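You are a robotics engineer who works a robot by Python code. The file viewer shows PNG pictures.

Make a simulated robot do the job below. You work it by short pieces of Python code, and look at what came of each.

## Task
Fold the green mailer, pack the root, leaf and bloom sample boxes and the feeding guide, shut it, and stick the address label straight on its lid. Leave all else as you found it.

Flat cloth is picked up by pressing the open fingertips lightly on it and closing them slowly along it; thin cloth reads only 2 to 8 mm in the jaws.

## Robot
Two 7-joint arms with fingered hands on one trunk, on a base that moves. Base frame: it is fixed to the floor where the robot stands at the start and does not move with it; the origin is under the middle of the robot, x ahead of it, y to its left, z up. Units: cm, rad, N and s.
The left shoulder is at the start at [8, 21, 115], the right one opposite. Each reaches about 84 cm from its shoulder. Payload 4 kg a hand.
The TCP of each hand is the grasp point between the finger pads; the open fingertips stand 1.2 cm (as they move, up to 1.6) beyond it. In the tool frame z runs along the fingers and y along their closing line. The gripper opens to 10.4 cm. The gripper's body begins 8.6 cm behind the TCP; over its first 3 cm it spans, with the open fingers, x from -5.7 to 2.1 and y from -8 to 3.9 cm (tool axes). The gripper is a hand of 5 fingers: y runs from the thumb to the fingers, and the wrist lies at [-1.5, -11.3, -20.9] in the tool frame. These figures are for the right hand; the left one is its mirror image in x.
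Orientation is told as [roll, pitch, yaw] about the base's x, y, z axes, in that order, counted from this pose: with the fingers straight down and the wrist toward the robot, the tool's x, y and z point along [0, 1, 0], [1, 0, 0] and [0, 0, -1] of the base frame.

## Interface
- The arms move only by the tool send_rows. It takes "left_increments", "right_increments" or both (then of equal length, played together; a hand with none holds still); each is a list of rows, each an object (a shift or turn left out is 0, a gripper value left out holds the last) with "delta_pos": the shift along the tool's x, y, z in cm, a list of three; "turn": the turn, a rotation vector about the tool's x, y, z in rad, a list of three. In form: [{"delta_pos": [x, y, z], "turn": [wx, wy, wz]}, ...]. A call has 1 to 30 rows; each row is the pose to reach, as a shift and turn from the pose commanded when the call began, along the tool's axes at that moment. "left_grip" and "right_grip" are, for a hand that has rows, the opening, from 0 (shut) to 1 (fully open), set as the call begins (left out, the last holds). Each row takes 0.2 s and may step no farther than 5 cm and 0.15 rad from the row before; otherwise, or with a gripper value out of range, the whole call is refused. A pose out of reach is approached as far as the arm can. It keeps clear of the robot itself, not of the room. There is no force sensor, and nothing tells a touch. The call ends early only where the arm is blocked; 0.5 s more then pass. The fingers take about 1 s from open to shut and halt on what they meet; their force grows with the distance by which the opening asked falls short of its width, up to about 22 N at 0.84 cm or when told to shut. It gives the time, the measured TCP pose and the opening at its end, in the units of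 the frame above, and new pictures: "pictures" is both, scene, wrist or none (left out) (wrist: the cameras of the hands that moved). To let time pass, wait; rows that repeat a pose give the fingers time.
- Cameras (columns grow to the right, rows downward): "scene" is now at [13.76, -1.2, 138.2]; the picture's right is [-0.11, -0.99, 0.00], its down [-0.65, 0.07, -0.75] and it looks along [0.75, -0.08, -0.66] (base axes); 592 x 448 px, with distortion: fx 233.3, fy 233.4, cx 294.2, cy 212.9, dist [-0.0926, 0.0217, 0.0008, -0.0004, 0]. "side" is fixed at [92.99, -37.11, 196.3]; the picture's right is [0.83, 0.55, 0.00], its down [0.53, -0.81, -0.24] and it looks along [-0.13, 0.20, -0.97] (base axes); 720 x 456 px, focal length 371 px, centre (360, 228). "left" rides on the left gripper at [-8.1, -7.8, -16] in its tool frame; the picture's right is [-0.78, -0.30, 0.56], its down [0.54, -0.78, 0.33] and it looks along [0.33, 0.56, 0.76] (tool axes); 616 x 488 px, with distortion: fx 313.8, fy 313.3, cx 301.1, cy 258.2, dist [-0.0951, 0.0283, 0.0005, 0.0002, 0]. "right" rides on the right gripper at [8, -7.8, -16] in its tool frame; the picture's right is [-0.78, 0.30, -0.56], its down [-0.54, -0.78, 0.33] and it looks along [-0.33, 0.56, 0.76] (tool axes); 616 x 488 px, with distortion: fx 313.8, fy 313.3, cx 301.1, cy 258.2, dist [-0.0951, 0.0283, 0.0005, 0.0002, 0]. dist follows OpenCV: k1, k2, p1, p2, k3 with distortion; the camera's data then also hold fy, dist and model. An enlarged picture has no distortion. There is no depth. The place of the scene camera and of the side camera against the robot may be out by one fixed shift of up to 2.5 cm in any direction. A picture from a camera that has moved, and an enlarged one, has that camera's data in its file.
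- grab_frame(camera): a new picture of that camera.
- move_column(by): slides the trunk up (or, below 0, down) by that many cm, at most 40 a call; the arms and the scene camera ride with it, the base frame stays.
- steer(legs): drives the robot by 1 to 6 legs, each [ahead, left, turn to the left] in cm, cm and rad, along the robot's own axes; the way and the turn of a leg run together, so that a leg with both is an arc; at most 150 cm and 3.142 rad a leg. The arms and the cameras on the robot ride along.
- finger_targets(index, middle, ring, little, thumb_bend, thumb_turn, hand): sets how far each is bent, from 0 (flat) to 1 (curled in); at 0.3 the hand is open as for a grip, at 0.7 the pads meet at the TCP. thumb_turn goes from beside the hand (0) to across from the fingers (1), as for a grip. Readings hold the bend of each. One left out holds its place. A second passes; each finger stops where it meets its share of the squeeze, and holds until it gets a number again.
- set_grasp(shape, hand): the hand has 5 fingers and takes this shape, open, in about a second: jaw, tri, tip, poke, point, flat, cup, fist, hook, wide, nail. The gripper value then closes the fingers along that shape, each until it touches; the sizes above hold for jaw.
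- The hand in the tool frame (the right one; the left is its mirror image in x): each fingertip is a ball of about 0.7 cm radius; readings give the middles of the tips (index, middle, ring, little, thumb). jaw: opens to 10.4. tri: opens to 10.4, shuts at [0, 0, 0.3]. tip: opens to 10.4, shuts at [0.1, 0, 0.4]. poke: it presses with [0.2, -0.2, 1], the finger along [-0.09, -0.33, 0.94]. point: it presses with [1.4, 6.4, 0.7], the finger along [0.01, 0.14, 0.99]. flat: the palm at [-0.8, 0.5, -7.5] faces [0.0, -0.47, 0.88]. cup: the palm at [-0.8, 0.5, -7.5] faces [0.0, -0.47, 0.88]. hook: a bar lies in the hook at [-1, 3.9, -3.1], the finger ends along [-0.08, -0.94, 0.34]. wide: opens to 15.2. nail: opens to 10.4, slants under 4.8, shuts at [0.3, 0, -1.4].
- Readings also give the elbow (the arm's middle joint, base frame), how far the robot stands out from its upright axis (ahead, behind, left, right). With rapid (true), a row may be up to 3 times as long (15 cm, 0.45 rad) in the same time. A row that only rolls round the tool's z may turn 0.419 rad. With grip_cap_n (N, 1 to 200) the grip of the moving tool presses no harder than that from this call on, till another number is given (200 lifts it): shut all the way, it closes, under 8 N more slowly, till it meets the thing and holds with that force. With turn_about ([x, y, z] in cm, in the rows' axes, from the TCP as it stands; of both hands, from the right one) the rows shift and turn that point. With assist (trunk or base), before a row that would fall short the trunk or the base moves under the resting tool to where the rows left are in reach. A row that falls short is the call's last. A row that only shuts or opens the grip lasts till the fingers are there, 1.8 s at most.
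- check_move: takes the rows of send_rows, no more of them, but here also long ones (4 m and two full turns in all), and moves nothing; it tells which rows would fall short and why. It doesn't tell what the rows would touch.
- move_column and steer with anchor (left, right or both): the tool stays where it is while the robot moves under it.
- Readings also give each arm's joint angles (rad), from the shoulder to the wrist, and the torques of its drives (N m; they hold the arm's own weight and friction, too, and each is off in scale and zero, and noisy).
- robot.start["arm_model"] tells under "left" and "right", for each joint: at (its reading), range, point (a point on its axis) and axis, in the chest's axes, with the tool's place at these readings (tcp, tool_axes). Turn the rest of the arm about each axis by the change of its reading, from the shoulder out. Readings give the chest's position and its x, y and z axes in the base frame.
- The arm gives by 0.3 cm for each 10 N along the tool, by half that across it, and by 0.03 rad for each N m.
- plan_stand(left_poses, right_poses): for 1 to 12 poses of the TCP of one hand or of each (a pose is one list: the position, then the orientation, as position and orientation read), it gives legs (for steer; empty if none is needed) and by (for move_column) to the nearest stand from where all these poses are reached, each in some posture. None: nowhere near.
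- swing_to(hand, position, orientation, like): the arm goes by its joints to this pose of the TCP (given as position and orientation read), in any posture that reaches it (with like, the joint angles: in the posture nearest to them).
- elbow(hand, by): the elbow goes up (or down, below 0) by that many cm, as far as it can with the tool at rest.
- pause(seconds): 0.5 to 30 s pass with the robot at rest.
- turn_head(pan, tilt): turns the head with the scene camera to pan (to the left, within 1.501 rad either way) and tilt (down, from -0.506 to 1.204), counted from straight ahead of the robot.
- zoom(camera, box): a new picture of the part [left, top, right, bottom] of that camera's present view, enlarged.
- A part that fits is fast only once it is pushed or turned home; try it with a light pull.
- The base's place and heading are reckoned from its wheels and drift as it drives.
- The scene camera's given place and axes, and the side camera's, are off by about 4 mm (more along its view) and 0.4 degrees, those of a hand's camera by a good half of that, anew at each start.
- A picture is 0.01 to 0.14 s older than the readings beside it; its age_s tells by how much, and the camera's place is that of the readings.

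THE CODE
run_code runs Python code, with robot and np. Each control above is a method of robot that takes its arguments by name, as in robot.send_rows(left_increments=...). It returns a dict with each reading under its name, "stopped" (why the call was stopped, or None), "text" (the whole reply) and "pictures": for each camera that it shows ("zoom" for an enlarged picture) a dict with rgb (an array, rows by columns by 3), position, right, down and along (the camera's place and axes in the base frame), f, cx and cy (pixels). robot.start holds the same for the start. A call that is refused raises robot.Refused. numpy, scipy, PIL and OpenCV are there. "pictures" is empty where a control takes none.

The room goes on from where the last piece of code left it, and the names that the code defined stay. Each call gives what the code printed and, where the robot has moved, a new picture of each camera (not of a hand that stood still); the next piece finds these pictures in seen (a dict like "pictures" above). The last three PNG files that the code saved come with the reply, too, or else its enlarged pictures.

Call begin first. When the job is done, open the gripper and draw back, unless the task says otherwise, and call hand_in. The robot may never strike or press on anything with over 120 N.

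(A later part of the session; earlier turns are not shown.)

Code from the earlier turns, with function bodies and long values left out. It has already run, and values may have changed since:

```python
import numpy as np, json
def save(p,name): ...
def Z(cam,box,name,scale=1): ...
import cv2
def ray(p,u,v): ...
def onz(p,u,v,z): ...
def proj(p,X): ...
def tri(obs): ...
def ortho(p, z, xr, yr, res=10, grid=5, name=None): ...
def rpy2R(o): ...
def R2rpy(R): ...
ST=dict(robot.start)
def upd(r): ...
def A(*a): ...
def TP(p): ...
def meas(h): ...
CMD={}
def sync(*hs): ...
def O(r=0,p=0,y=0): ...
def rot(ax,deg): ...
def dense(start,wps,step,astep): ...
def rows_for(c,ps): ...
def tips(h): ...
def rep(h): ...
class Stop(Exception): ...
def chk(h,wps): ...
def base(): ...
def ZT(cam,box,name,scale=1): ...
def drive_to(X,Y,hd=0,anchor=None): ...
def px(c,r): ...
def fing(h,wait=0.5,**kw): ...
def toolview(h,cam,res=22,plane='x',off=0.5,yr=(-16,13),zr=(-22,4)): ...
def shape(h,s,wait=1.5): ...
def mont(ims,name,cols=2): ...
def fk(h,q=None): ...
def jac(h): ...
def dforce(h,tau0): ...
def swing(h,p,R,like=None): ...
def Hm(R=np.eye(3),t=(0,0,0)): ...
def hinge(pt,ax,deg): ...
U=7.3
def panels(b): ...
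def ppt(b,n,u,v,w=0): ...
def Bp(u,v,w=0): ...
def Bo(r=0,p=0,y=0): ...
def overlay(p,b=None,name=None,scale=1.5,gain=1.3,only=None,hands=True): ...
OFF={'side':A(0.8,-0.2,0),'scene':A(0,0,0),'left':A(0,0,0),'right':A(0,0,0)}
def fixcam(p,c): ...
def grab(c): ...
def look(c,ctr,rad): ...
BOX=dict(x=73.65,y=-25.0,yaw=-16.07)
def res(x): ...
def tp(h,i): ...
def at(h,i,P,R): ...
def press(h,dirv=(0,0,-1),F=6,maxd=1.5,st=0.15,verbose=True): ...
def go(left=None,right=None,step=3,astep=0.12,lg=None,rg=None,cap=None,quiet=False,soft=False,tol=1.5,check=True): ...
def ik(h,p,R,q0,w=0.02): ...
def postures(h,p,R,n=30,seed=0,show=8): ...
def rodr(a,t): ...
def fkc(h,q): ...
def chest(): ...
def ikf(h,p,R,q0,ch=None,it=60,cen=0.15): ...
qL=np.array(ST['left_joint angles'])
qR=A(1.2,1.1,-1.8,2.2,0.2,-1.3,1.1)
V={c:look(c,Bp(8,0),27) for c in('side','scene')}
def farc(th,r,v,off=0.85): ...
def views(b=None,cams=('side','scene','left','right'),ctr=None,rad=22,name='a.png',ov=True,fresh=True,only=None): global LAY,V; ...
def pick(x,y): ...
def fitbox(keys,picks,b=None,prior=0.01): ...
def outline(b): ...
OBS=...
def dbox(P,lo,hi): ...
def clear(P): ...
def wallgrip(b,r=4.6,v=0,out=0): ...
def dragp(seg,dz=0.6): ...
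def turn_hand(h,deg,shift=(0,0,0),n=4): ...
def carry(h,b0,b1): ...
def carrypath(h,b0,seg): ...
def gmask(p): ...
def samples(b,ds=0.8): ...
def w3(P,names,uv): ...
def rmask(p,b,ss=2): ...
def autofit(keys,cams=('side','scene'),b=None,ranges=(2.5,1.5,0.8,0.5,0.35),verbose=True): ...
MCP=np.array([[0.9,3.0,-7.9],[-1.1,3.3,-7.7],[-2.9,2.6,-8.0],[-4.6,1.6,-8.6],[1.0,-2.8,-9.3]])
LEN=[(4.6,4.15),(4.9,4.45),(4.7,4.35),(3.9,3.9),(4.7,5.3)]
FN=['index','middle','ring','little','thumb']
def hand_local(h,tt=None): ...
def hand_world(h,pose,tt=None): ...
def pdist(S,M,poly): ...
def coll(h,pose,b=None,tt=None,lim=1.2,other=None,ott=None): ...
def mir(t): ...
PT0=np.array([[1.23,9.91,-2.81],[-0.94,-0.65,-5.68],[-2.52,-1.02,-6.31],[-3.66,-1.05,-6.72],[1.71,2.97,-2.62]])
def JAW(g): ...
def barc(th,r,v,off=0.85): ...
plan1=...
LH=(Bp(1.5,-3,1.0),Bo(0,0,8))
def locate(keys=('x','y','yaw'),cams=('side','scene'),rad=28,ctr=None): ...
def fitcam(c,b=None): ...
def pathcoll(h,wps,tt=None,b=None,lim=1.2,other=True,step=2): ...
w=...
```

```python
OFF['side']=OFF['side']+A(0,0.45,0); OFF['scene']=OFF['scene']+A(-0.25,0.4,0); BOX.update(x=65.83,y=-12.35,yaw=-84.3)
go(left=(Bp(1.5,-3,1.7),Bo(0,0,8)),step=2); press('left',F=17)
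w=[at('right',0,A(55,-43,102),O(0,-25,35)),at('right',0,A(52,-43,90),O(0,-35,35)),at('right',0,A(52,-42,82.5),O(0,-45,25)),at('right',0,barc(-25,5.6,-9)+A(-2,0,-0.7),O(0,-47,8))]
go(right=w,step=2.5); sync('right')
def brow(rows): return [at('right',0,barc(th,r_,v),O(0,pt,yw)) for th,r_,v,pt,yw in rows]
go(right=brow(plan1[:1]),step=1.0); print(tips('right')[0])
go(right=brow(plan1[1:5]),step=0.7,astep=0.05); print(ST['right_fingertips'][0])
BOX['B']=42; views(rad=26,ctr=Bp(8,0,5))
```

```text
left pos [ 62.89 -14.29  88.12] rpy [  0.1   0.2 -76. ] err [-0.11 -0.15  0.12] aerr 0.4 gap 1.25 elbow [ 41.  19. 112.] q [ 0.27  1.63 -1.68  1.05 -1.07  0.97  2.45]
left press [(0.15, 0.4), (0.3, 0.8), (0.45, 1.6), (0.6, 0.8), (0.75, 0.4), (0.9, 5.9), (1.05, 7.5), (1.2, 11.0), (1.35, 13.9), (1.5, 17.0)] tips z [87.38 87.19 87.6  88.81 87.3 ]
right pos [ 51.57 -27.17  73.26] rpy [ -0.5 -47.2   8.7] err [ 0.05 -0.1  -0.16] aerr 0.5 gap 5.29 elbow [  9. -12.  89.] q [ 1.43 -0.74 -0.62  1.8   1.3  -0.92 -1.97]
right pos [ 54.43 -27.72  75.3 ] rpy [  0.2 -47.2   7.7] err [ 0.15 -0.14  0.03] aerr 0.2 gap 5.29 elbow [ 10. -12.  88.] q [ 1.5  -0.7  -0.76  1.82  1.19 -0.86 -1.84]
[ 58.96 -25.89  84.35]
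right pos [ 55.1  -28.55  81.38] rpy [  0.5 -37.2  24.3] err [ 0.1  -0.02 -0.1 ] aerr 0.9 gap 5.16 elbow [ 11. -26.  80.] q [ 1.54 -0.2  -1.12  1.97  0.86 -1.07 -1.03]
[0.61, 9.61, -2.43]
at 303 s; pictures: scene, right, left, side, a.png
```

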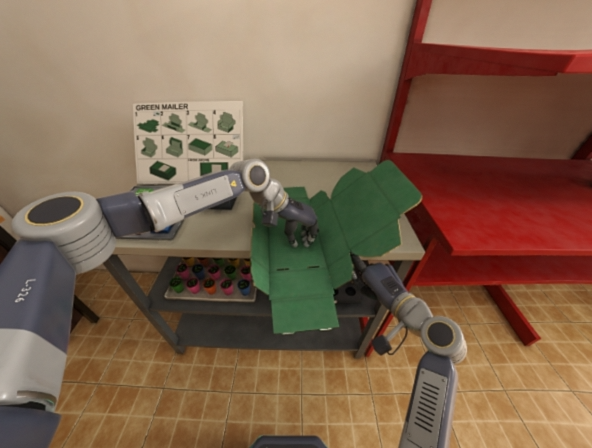

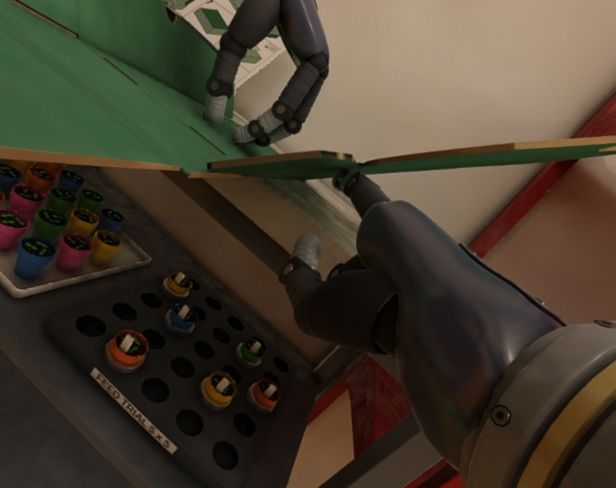

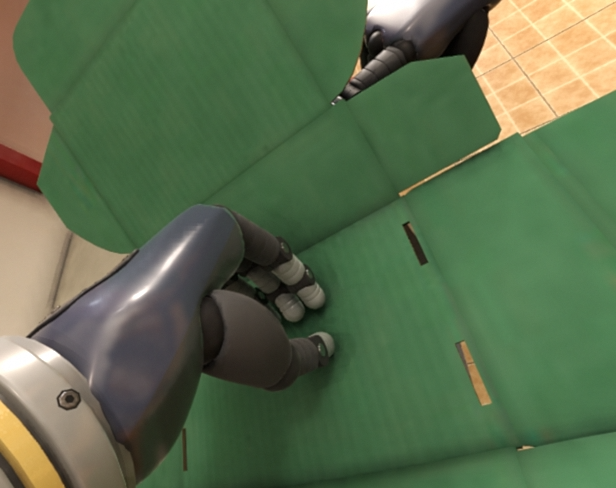

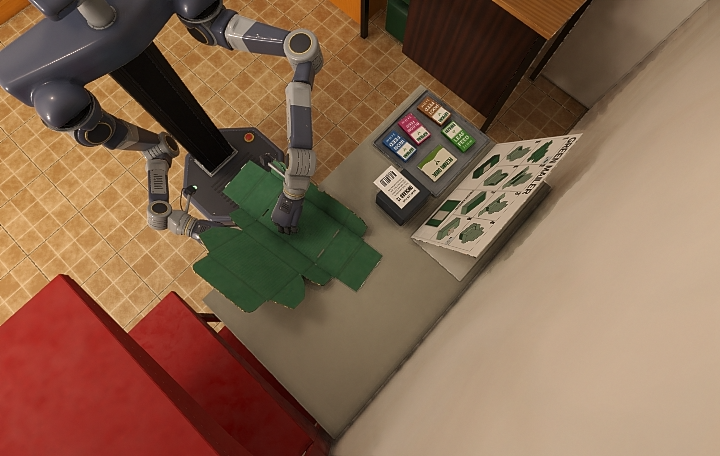

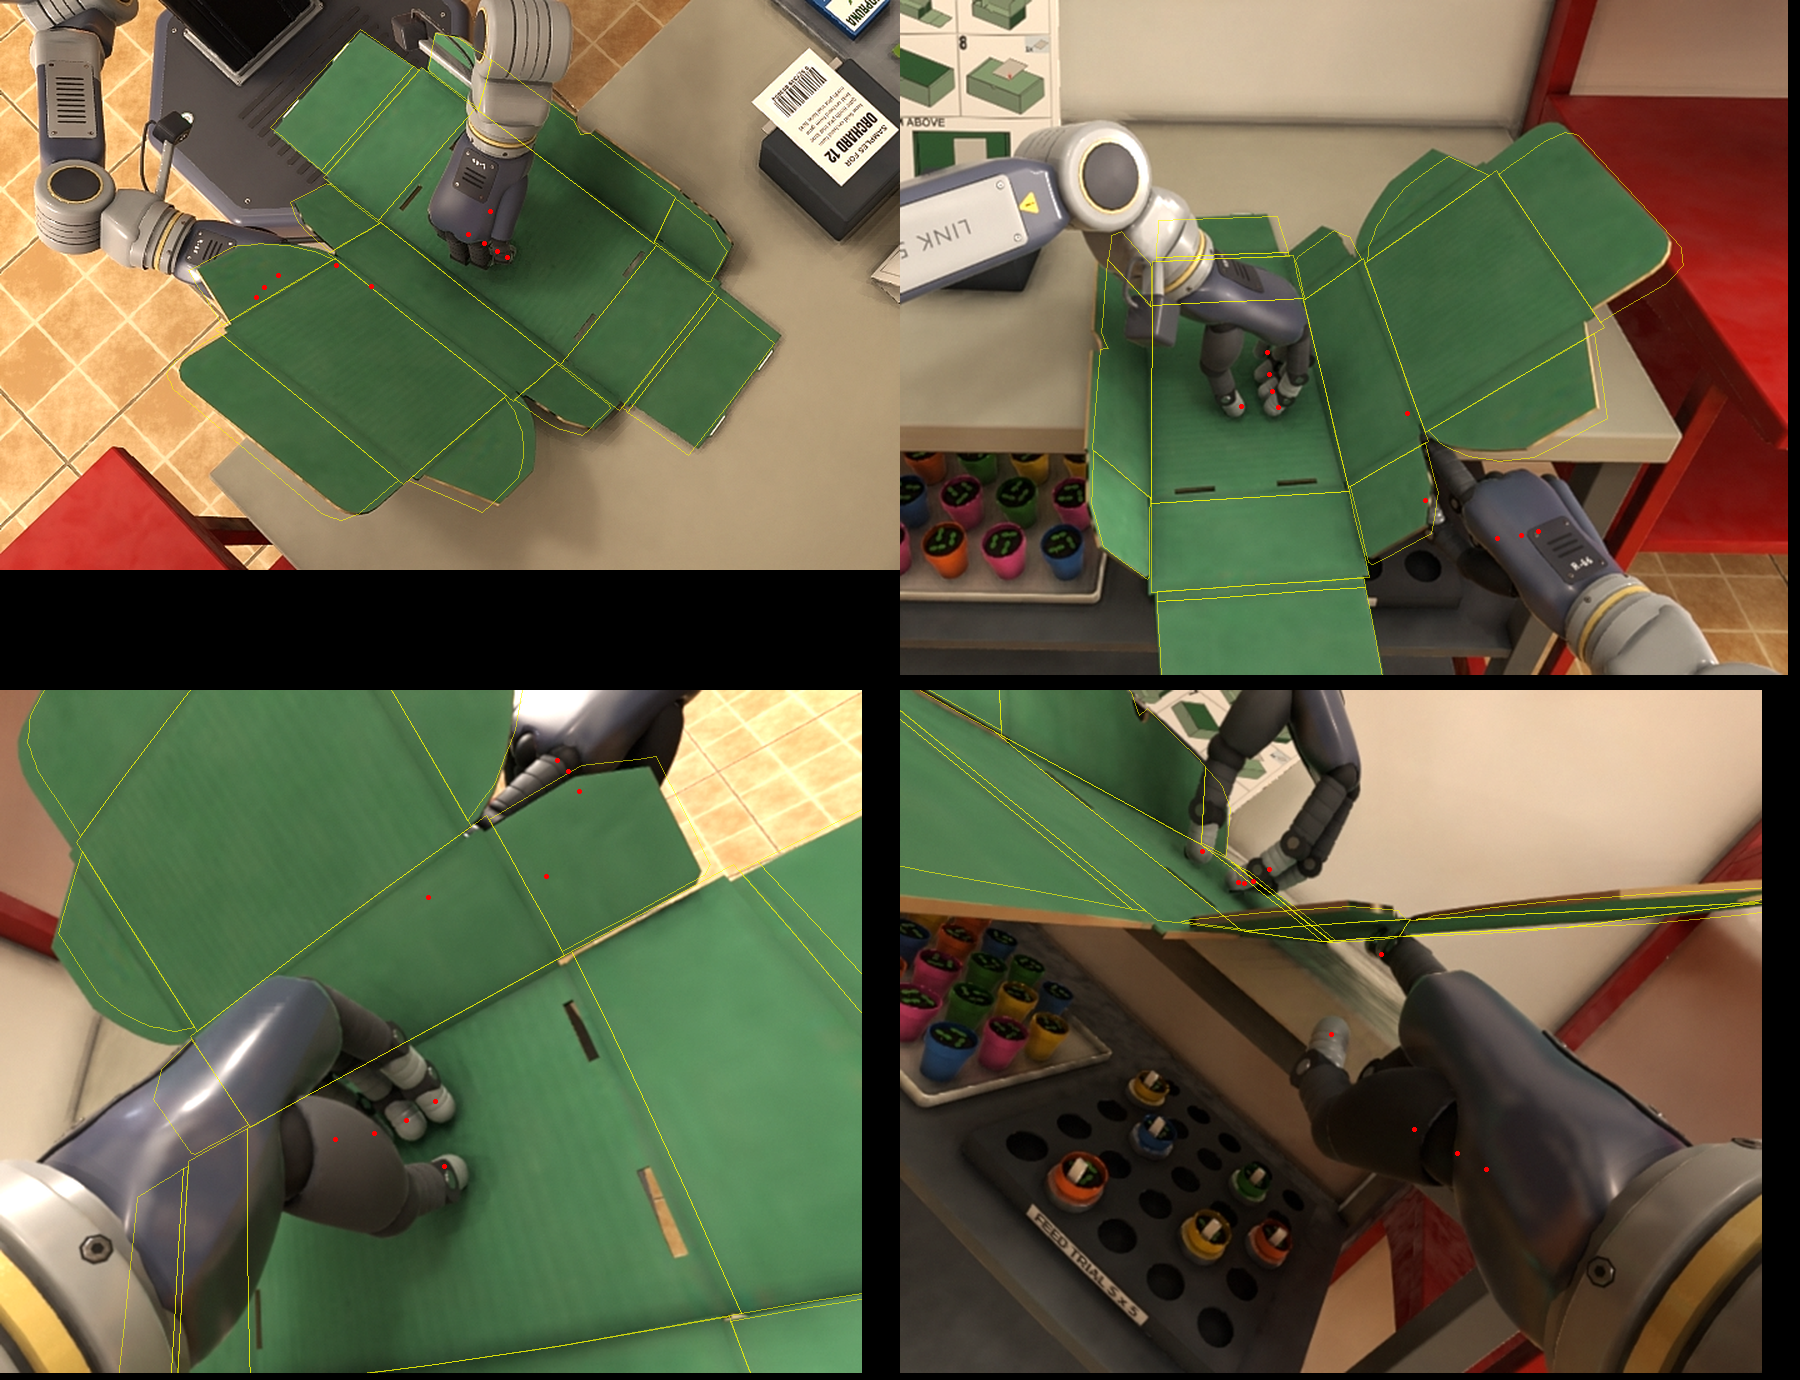

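```python
tipR=PT0[0]+A(-0.3,-0.1,0.15)
def brow(rows,t=None): return [at('right',tipR if t is None else t,barc(th,r_,v),O(0,pt,yw)) for th,r_,v,pt,yw in rows]
go(right=brow([(60,5.6,-6,-34,30),(78,5.6,-5,-28,36),(93,5.6,-4.5,-22,42)]),step=0.7,astep=0.05); print(ST['right_fingertips'][0])
BOX['B']=90; locate(('x','y','yaw','B','L')); views(rad=26,ctr=Bp(8,0,8),cams=('side','scene'))
go(right=brow([(70,5.6,-4.5,-22,42),(42,5.6,-5.5,-28,38)]),step=1.0,astep=0.05)
BOX['B']=57; locate(('x','y','yaw','B','L')); views(rad=26,ctr=Bp(8,0,8),cams=('side','scene'),name='b.png')
```

```text
right pos [ 56.84 -26.75  85.77] rpy [  0.6 -22.2  41.4] err [ 0.1  -0.03 -0.03] aerr 0.7 gap 5.41 elbow [ 20. -49.  85.] q [ 1.1   0.67 -1.13  1.86  1.09 -1.1  -0.4 ]
[0.45, 9.8, -2.88]
{'x': 65.9, 'y': -11.81, 'yaw': -83.32, 'B': 91.11, 'L': -2.97} n [131, 168] med 0.06
right pos [ 56.67 -29.75  82.5 ] rpy [  0.3 -28.2  37.5] err [ 0.11 -0.05  0.04] aerr 0.5 gap 5.19 elbow [ 15. -45.  82.] q [ 1.31  0.46 -1.2   1.83  1.12 -1.02 -0.66]
{'x': 65.93, 'y': -11.83, 'yaw': -83.21, 'B': 53.07, 'L': -2.99} n [189, 185] med 0.04
at 307 s; pictures: scene, right, side, a.png, b.png
```

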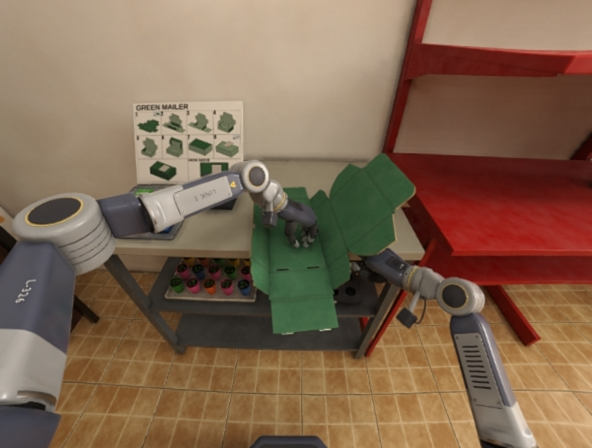

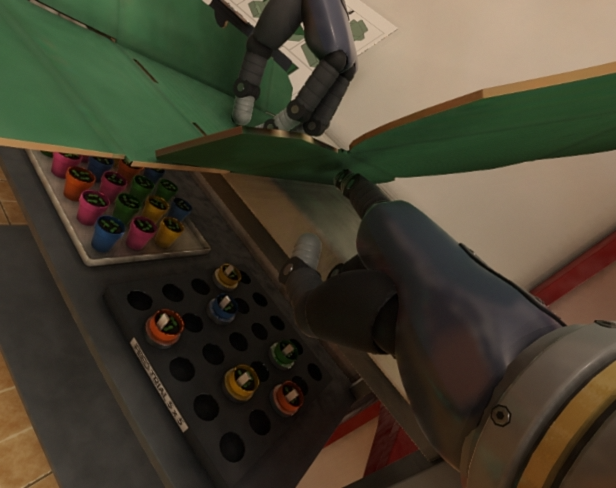

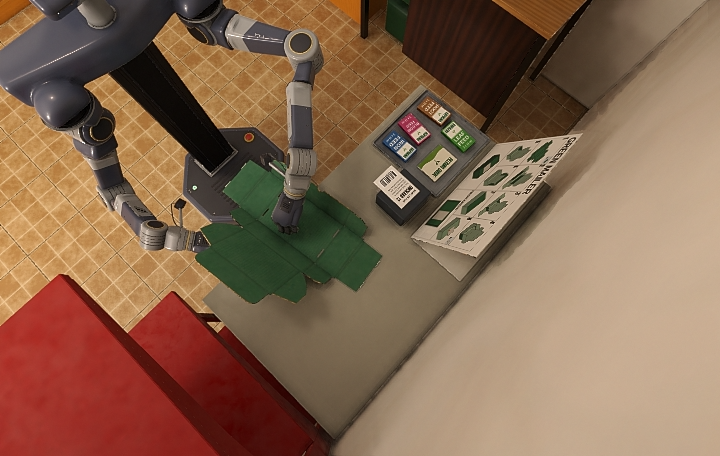

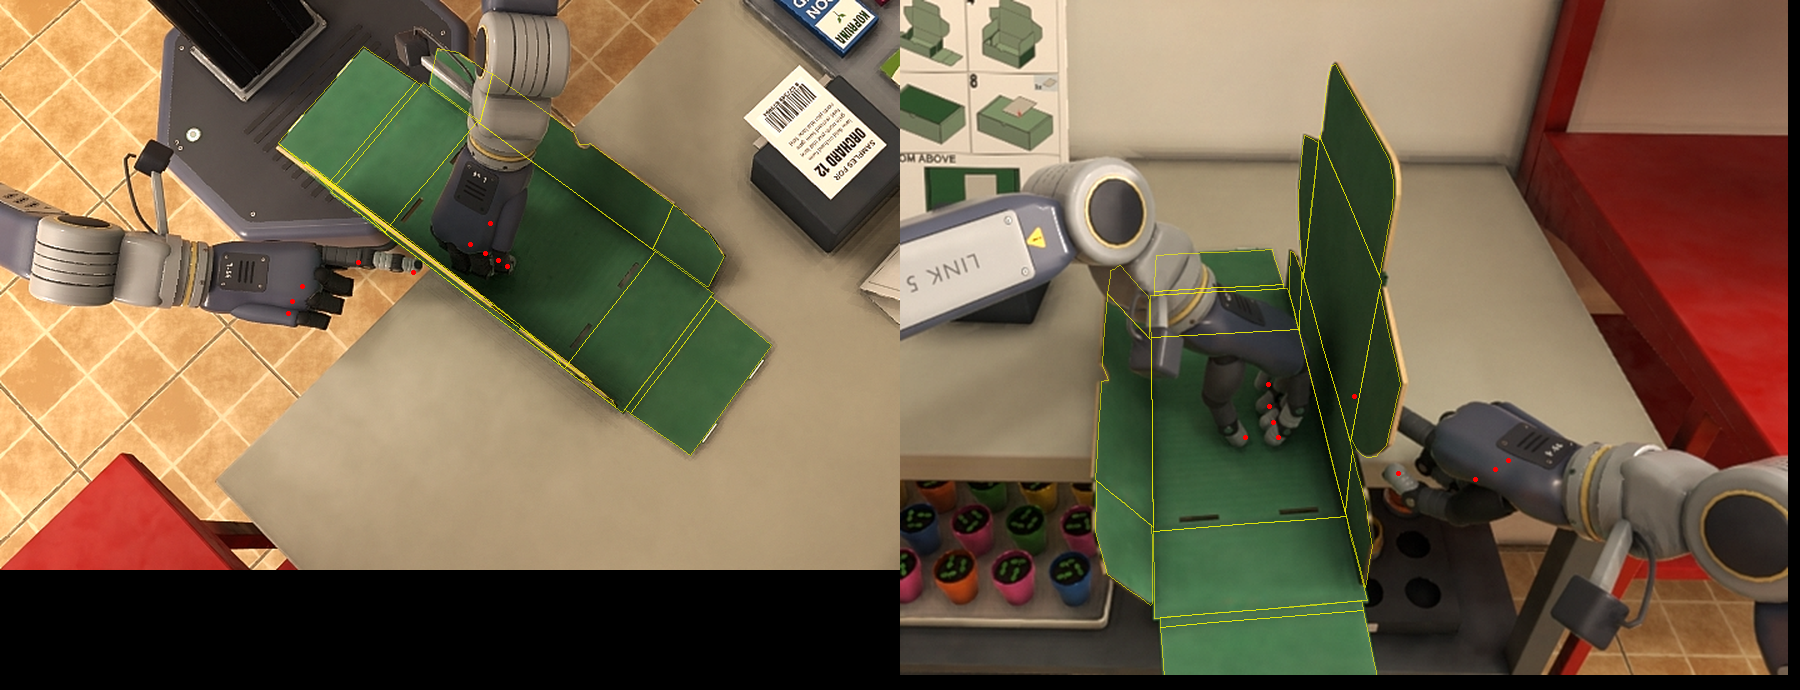

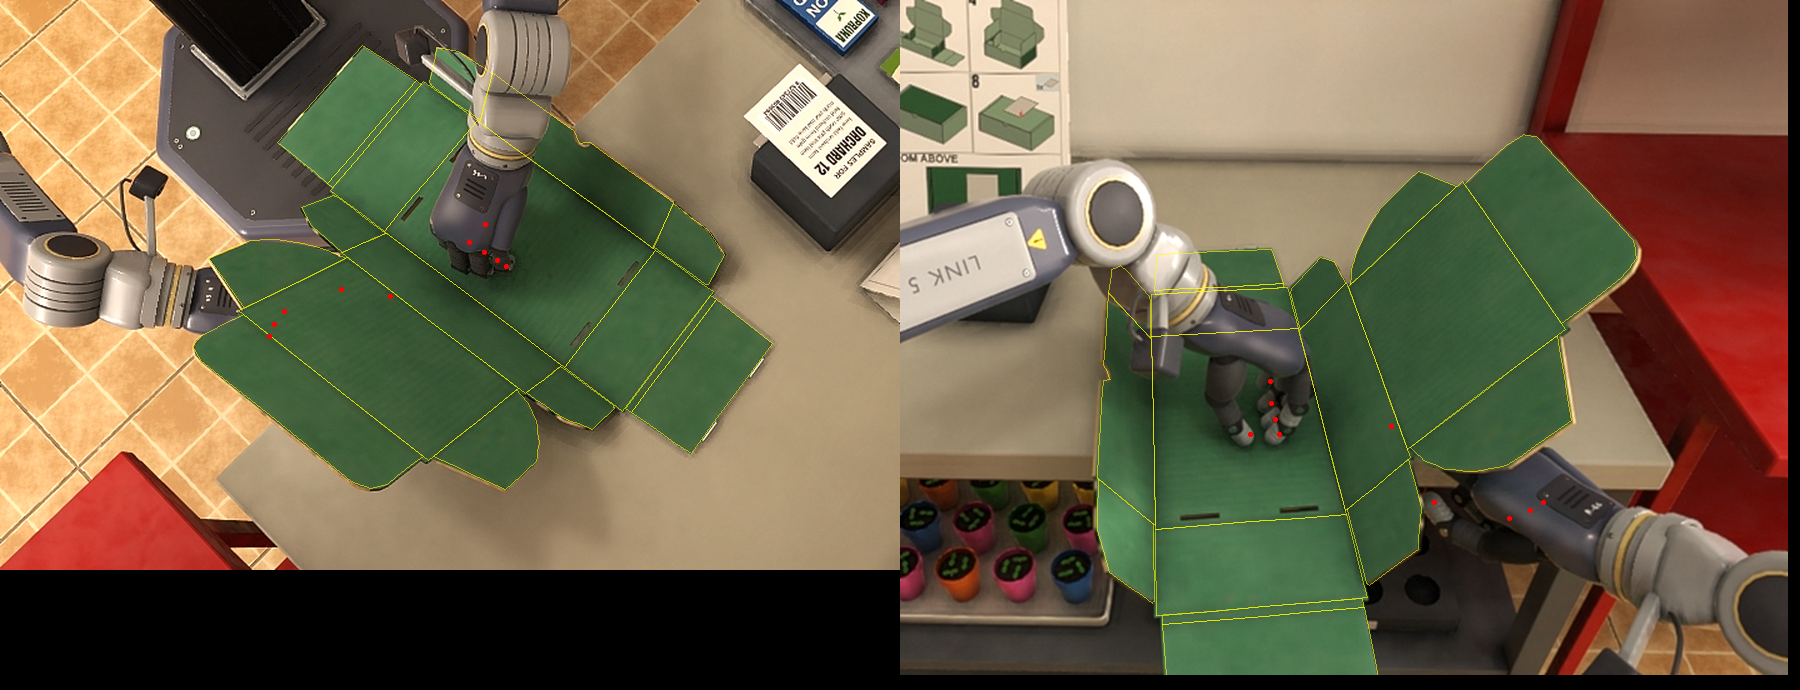

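```python
def FING(b,th=(4.14,5.59,-4.66)):
    y=5.9-(b-0.3)*13; return np.array([[0.62,y,0.4],[-1.08,y,0.4],[-2.7,y+.05,0.05],[-4.3,y+.2,-1.35],th])
for bnd in(0.35,0.5,0.6):
  for pt in(-25,-35,-45):
    for u in(-4.5,-5.5):
        tt=mir(FING(bnd)); ps=at('left',tt[1],Bp(u,-1,0.85),Bo(0,pt,0))
        print(bnd,pt,u,coll('left',ps,dict(BOX,B=135,L=0),tt,lim=2.5).replace('base-','b-'))
```

```text
0.35 -25 -4.5 b-indexT 0.0; b-middle2 0.7; F-indexT 2.1; F-thumb1 -0.7; TABLE-indexT 0.2
0.35 -25 -5.5 b-indexT 0.0; b-middle2 0.7; F-indexT 1.2; F-thumb2 -0.8; TABLE-indexT 0.2
0.35 -35 -4.5 b-indexT 0.0; b-middle2 0.7; F-ringT 2.1; F-little1 -1.0; TABLE-indexT 0.2
0.35 -35 -5.5 b-indexT 0.0; b-middle2 0.7; F-indexT 1.2; F-index1 -1.0; TABLE-indexT 0.2
0.35 -45 -4.5 b-indexT 0.0; b-middle2 0.7; F-thumbT 1.2; F-ring1 -1.0; TRAY-wrist -0.1; TABLE-wrist -0.6
0.35 -45 -5.5 b-indexT 0.0; b-middle2 0.7; F-thumbT 0.4; F-little2 -0.9; TRAY-wrist -0.6; TABLE-wrist -0.6
0.5 -25 -4.5 b-indexT 0.0; b-middle2 0.6; F-indexT 2.1; F-thumb1 -0.3; TABLE-indexT 0.2
0.5 -25 -5.5 b-indexT 0.0; b-middle2 0.6; F-indexT 1.2; F-thumb1 -0.2; TABLE-indexT 0.2
0.5 -35 -4.5 b-indexT 0.0; b-middle2 0.7; F-ringT 2.1; F-thumb1 -0.9; TABLE-indexT 0.2
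0.5 -35 -5.5 b-indexT 0.0; b-middle2 0.7; F-indexT 1.2; F-thumb2 -0.8; TABLE-indexT 0.2
0.5 -45 -4.5 b-indexT 0.0; b-middle2 0.7; F-littleT 1.8; F-little1 -0.9; TRAY-wrist 1.5; TABLE-indexT 0.2
0.5 -45 -5.5 b-indexT 0.0; b-middle2 0.7; F-littleT 1.0; F-little1 -0.8; TRAY-wrist 1.0; TABLE-indexT 0.2
0.6 -25 -4.5 b-indexT 0.0; b-middle2 0.6; F-indexT 2.1; F-thumb1 0.3; L-thumbT 1.8; L-thumb2 2.4; TABLE-indexT 0.2
0.6 -25 -5.5 b-indexT 0.0; b-middle2 0.6; F-indexT 1.2; F-thumb1 0.3; TABLE-indexT 0.2
0.6 -35 -4.5 b-indexT 0.0; b-middle2 0.7; F-ringT 2.1; F-thumb1 -0.8; TABLE-indexT 0.2
0.6 -35 -5.5 b-indexT 0.0; b-middle2 0.7; F-indexT 1.2; F-thumb1 -0.6; TABLE-indexT 0.2
0.6 -45 -4.5 b-indexT 0.0; b-middle2 0.7; F-littleT 1.8; F-thumb1 -0.9; TABLE-indexT 0.2
0.6 -45 -5.5 b-indexT 0.0; b-middle2 0.7; F-littleT 1.0; F-thumb2 -0.7; TRAY-wrist 2.1; TABLE-indexT 0.2
at 307 s; pictures: none, as the robot has not moved
```

```python
tt=mir(FING(0.52)); LH=at('left',tt[1],Bp(-5,-0.5,0.85),Bo(0,-16,0))
print(coll('left',LH,dict(BOX,B=136,L=0),tt,lim=3.5))
plan2=[(55,5.6,-4.5,-24,42),(75,5.6,-3.5,-18,48),(92,5.6,-3,-12,52),(105,5.6,-3,-6,55),(120,5.6,-3,0,58),(132,5.6,-3,5,60)]
for row,ps in zip(plan2,brow(plan2)):
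    print(row[0],coll('right',ps,dict(BOX,B=row[0],L=0),PT0,other=LH,ott=tt))
print(chk('right',brow(plan2)))
print(chk('left',[(Bp(0,-2,6),Bo(0,-5,4)),(LH[0]+A(0,0,5),LH[1]),LH]))
```

```text
base-indexT 0.0; base-middle2 0.6; F-indexT 1.6; F-thumb1 0.8; L-thumbT 2.4; L-palm 2.5; TABLE-indexT 0.2
55 B-indexT -0.3; B-index2 -0.2; L-indexT 0.8; L-index2 -0.2
75 B-indexT -0.3; B-index2 0.1; L-indexT 0.7; L-index2 0.3
92 B-indexT -0.2; B-index2 0.3; L-indexT 0.6; L-index2 0.5
105 B-indexT -0.2; B-index2 0.5; L-indexT 0.6; L-index2 0.6
120 B-indexT -0.1; B-index2 0.7; L-indexT 0.6; L-index2 0.8
132 B-indexT -0.1; B-index2 0.8; L-indexT 0.6; L-index2 1.0
every row is in reach
right fingertips at the last pose, as now bent (base frame): [[59.5, -27.2, 91.1], [54.6, -36.3, 95.2], [55.7, -37.4, 95.7], [56.5, -38.2, 96.1], [54.7, -31.8, 91.8]]
every row is in reach
left fingertips at the last pose, as now bent (base frame): [[61.0, -16.2, 86.8], [62.7, -16.4, 86.8], [64.4, -16.5, 87.2], [65.9, -16.4, 88.4], [61.6, -13.9, 86.3]]
at 307 s; pictures: scene, side
```

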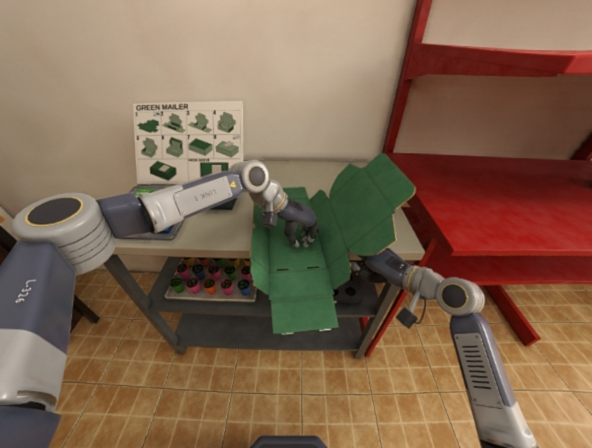

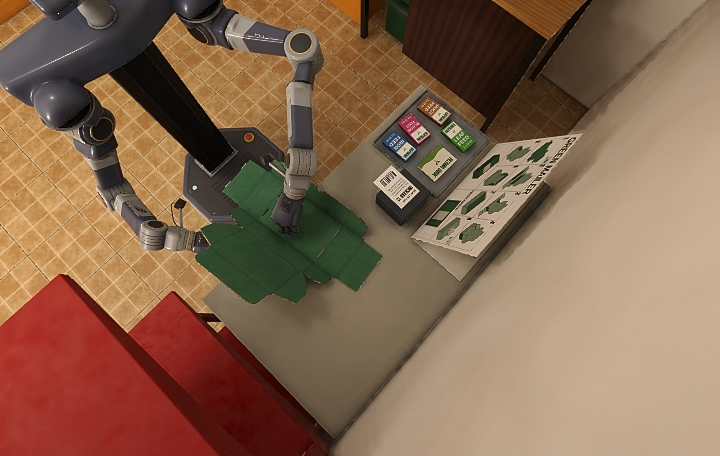

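```python
def fset(h,b=None,wait=0.7,tries=4,tol=0.06,**kw):
    if b is not None:
        for k in('index','middle','ring','little'): kw.setdefault(k,b)
    fing(h,wait=wait,**kw); keys=['index','middle','ring','little','thumb_bend','thumb_turn']
    for i in range(tries):
        old=np.array(ST[h+'_fingertips']); upd(robot.pause(seconds=0.5))
        if np.abs(np.array(ST[h+'_fingertips'])-old).max()<0.12: break
    print(h,'bend',ST[h+'_bend'],'tips',ST[h+'_fingertips'])
go(right=brow([(51,5.6,-5,-26,40)]),step=1)
go(left=[(CMD['left'][0]+A(0,0,3),CMD['left'][1]),(Bp(-1,-1,11),Bo(0,-8,0))],step=1.5)
shape('left','hook',0.5); fset('left',0.52,thumb_bend=0.7,thumb_turn=0.0)
locate(('x','y','yaw','B','pitch'))
tt=np.array(ST['left_fingertips']); LH=at('left',1,Bp(-5,-0.5,0.85),Bo(0,-16,0))
print(coll('left',LH,dict(BOX,B=134,L=0,pitch=0),tt,lim=3.5))
views(rad=26,ctr=Bp(3,0,8),cams=('side','scene'))
```

```text
right pos [ 56.97 -29.63  83.47] rpy [  0.1 -26.2  39.7] err [-0.09 -0.18  0.04] aerr 0.3 gap 4.99 elbow [ 17. -47.  83.] q [ 1.23  0.55 -1.16  1.81  1.15 -1.05 -0.61]
left pos [ 64.7  -10.95  97.35] rpy [ -0.1  -8.  -83.1] err [-0.12  0.    0.05] aerr 0.1 gap 1.45 elbow [ 40.  21. 113.] q [ 0.34  1.69 -1.49  0.92 -0.91  1.2   2.19]
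left bend [0.52, 0.52, 0.52, 0.52, 0.77, 0.12] tips [[-0.63, 3.14, 0.43], [1.17, 2.94, 0.43], [2.69, 3.08, 0.0], [4.8, 3.11, -1.18], [-9.01, 1.47, -5.96]]
{'x': 65.99, 'y': -11.56, 'yaw': -84.11, 'B': 54.06, 'pitch': -0.03} n [182, 185] med 0.04
base-middleT 0.0; base-middle2 0.6; F-middleT 1.6; F-thumb1 -0.2; L-palm 3.0; EFr-thumbT 2.0; EFr-thumb2 1.7; TABLE-middleT 0.2
at 316 s; pictures: scene, right, left, side, a.png
```

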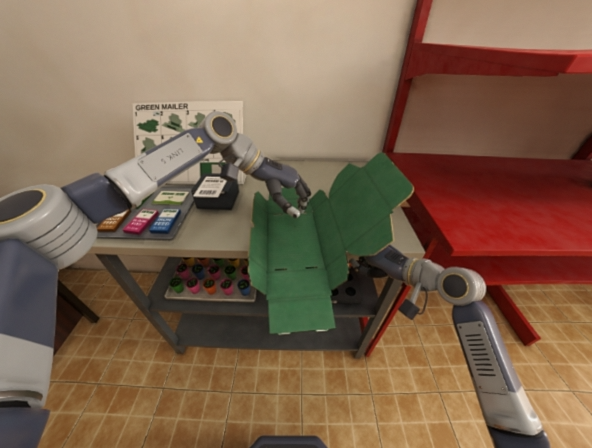

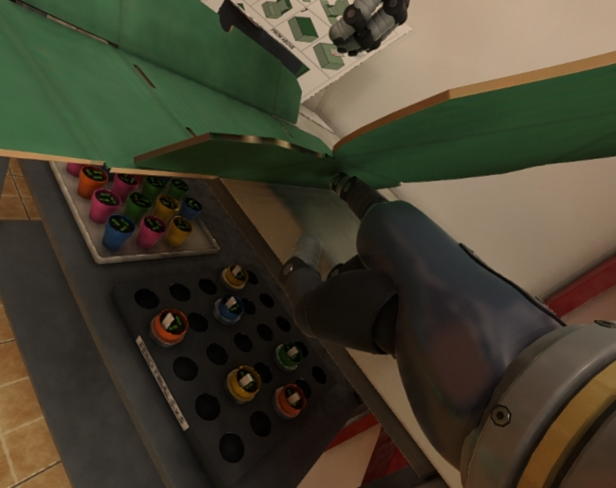

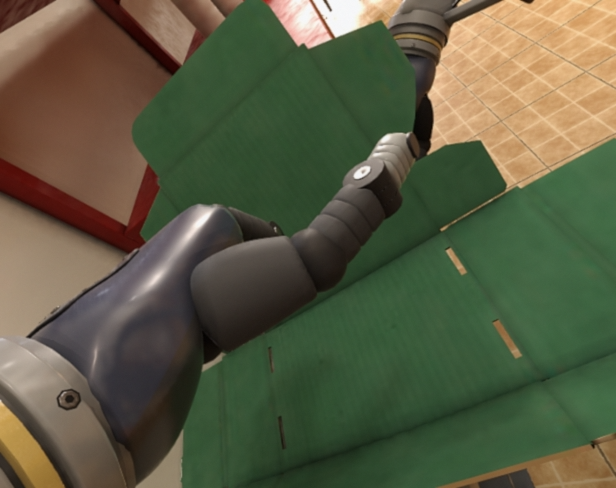

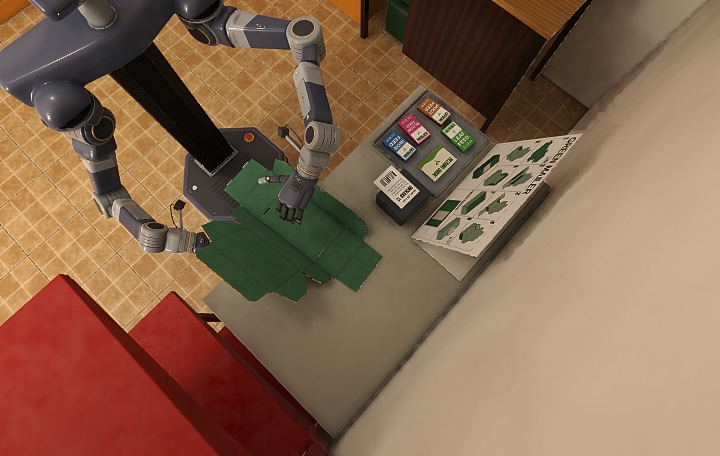

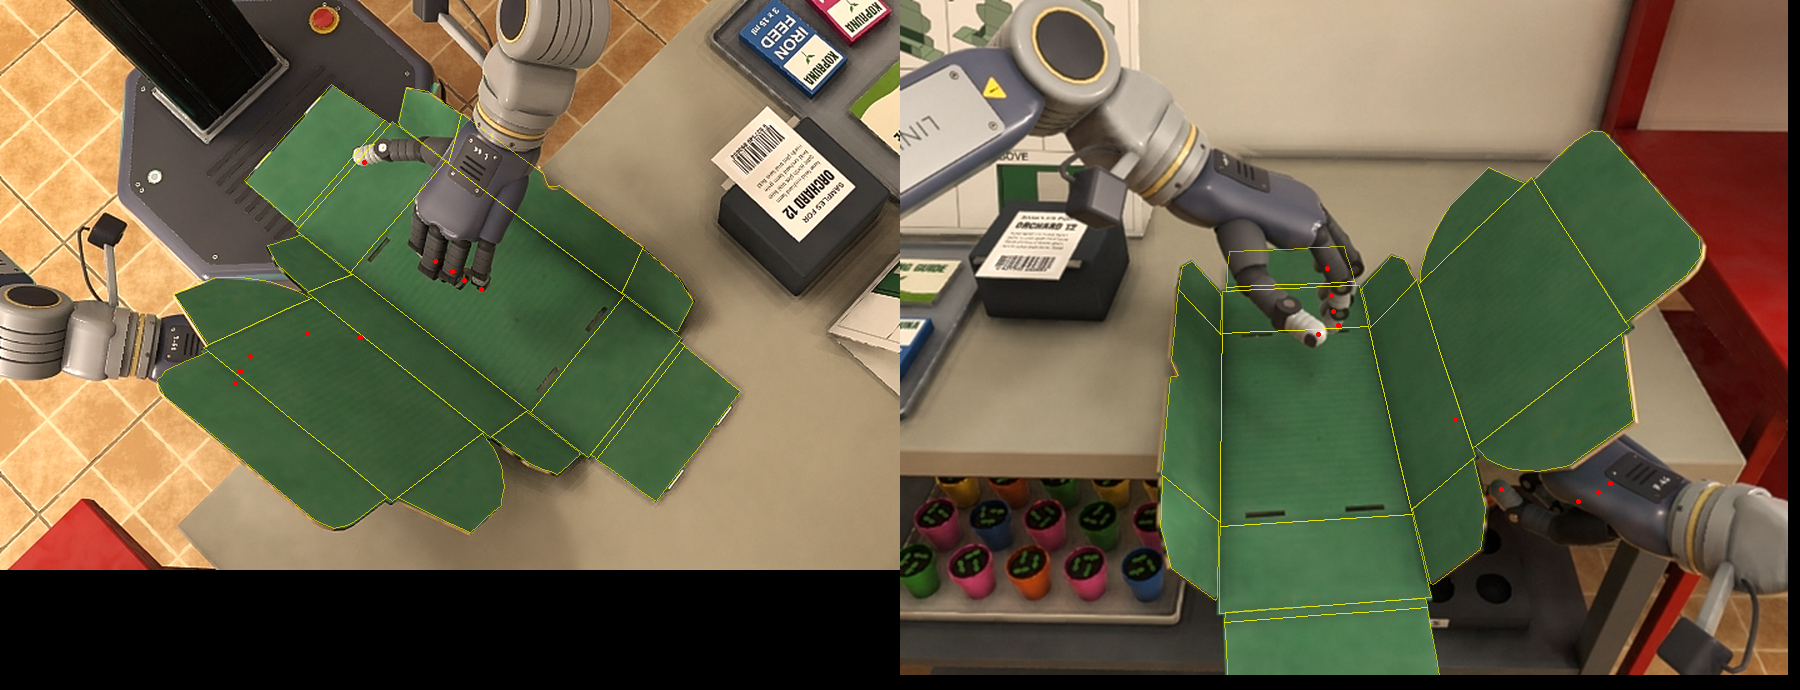

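```python
BOX['pitch']=0
fset('left',thumb_bend=1.0,thumb_turn=0.05)
tt=np.array(ST['left_fingertips']); LH=at('left',1,Bp(-4.8,-0.5,0.85),Bo(0,-15,0))
print(coll('left',LH,dict(BOX,B=134,L=0,pitch=0),tt,lim=3.5))
go(left=[(LH[0]+A(0,0,5),LH[1]),(LH[0]+A(0,0,0.5),LH[1])],step=1.5); press('left',F=15)
go(right=brow(plan2[:4]),step=0.7,astep=0.05); print(ST['right_fingertips'][0])
BOX['B']=103; locate(('x','y','yaw','B','L','pitch')); views(rad=26,ctr=Bp(0,0,8),cams=('side','scene'))
```

```text
left bend [0.52, 0.52, 0.52, 0.52, 1.0, 0.12] tips [[-0.63, 3.14, 0.43], [1.17, 2.94, 0.43], [2.69, 3.08, 0.0], [4.8, 3.11, -1.18], [-3.88, 4.32, -5.18]]
base-middleT 0.0; base-middle2 0.6; F-middleT 1.8; F-thumb1 -0.1; L-thumbT 3.4; L-palm 2.7; TABLE-middleT 0.2
left pos [63.51 -3.93 87.51] rpy [  0.2 -15.  -84. ] err [-0.02  0.09  0.21] aerr 0.2 gap 5.14 elbow [ 37.  27. 105.] q [ 0.57  1.43 -1.5   1.03 -0.9   1.13  1.92]
left press [(0.15, 1.1), (0.3, 1.2), (0.45, 1.1), (0.6, 1.5), (0.75, 0.7), (0.9, 1.0), (1.05, 3.7), (1.2, 7.7), (1.35, 9.0), (1.5, 11.3)] tips z [87.16 87.16 87.53 88.68 92.83]
right pos [ 59.25 -27.2   88.44] rpy [ 0.5 -6.1 54.2] err [ 0.23 -0.4   0.18] aerr 0.9 gap 4.73 elbow [ 30. -53.  94.] q [ 0.83  1.08 -1.07  1.57  1.34 -1.32 -0.43]
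[1.53, 9.25, -2.11]
{'x': 65.85, 'y': -11.51, 'yaw': -85.24, 'B': 103.24, 'L': 4.49, 'pitch': 0.56} n [173, 303] med 0.06
at 329 s; pictures: scene, right, left, side, a.png
```

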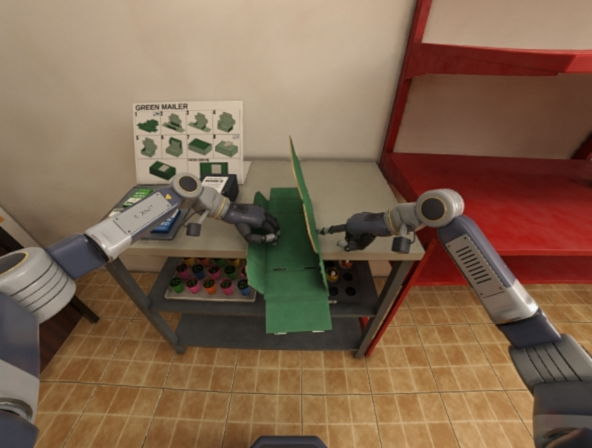

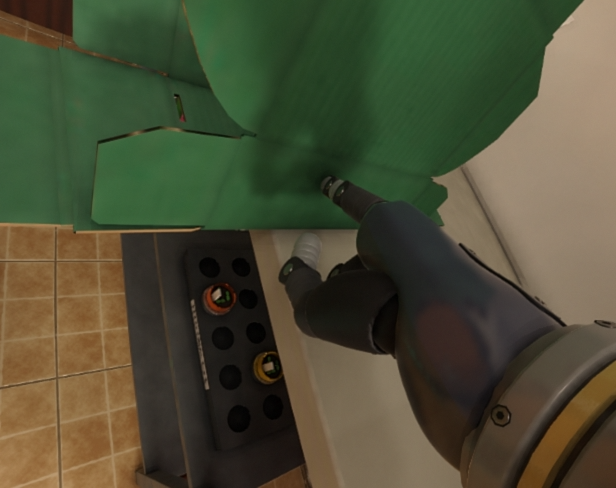

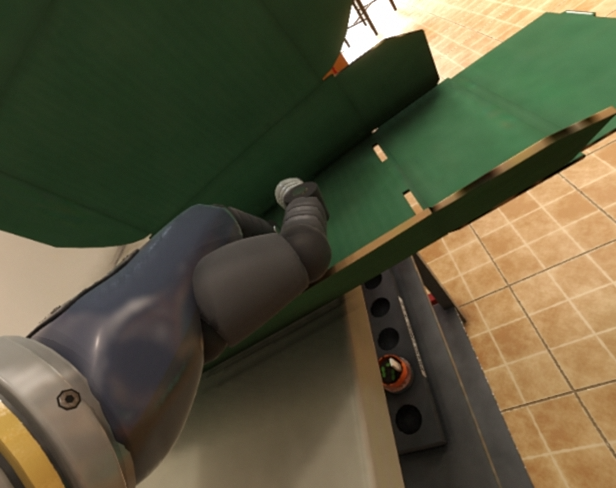

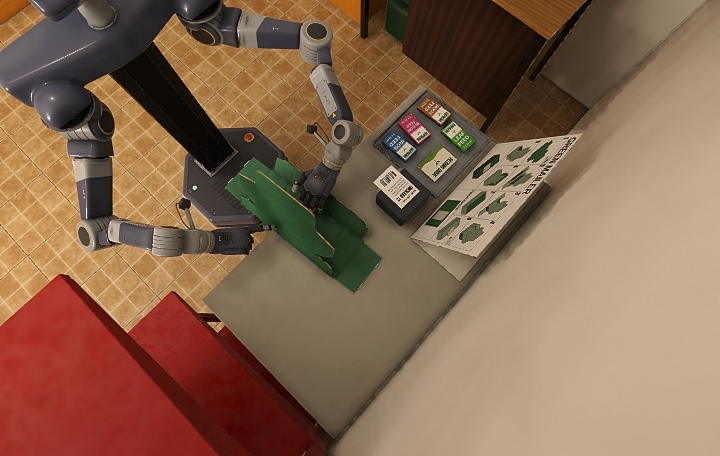

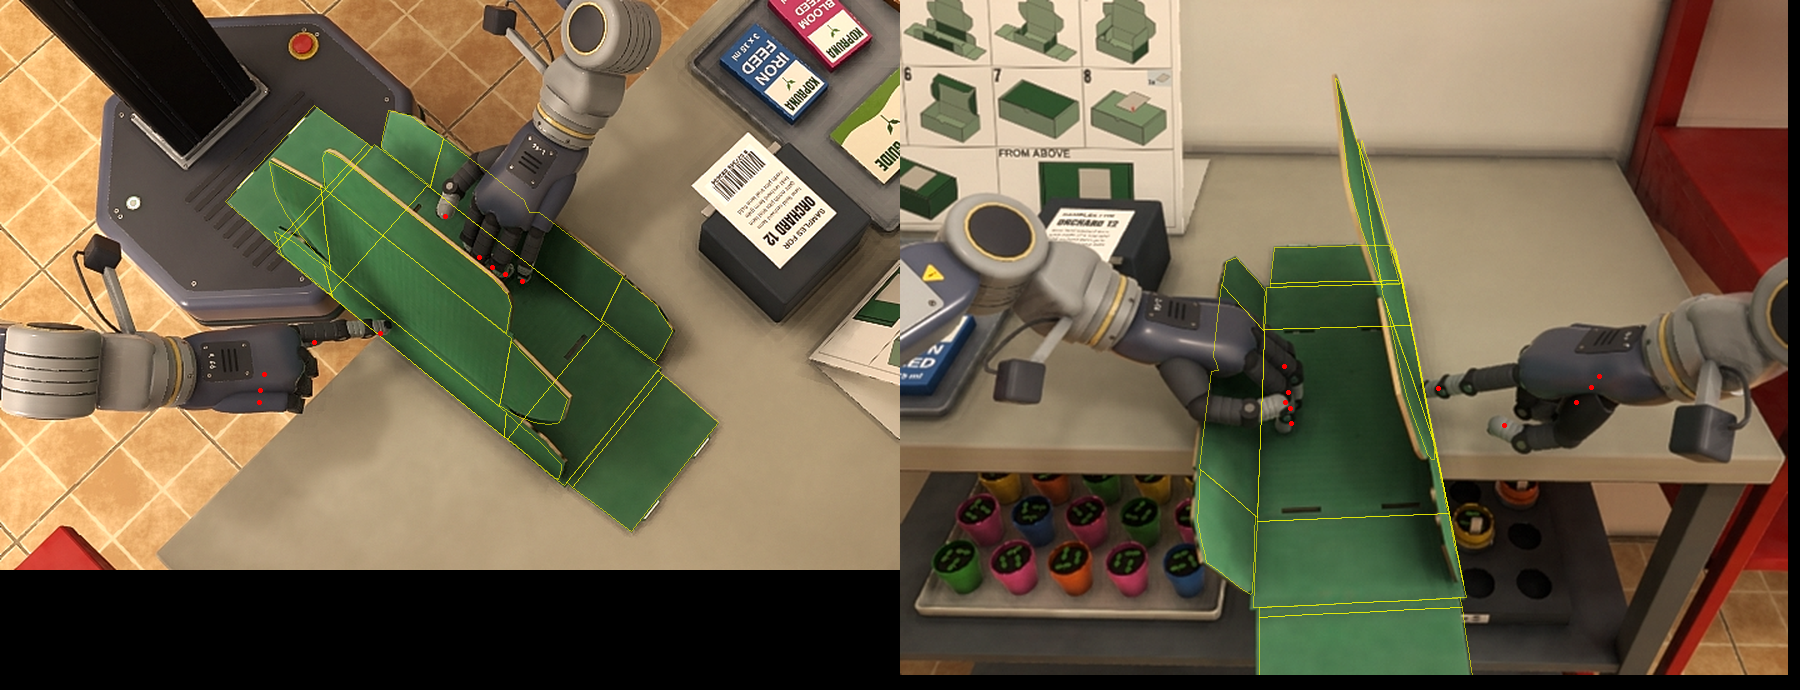

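```python
BOX['pitch']=0
go(right=brow([(118,5.4,-2.5,0,58),(131,5.4,-2.5,5,60)]),step=0.6,astep=0.05); print(ST['right_fingertips'][0])
BOX['B']=127; locate(('x','y','yaw','B','L')); views(rad=26,ctr=Bp(0,0,8),cams=('side','scene'))
go(right=brow([(110,5.5,-2.5,0,58),(90,5.6,-3,-6,55),(70,5.8,-3,-12,52)]),step=0.8,astep=0.05)
BOX.update(B=86,L=0); locate(('x','y','yaw','B','L')); views(rad=26,ctr=Bp(0,0,8),cams=('side','scene'),name='b.png')
```

```text
right pos [ 59.7  -25.41  89.45] rpy [ 0.3  4.3 59.2] err [ 0.17 -0.18  0.31] aerr 1.1 gap 4.74 elbow [ 34. -51.  99.] q [ 0.67  1.23 -1.08  1.43  1.37 -1.45 -0.41]
[1.53, 9.31, -2.1]
{'x': 65.95, 'y': -11.31, 'yaw': -84.34, 'B': 130.19, 'L': -0.15} n [179, 179] med 0.05
right pos [ 59.17 -29.49  86.89] rpy [  0.2 -12.   51.9] err [ 0.04 -0.15  0.07] aerr 0.2 gap 5.02 elbow [ 26. -53.  92.] q [ 0.95  0.96 -1.06  1.6   1.34 -1.26 -0.53]
{'x': 65.93, 'y': -11.23, 'yaw': -84.42, 'B': 85.66, 'L': -2.46} n [152, 190] med 0.07
at 333 s; pictures: scene, right, side, a.png, b.png
```

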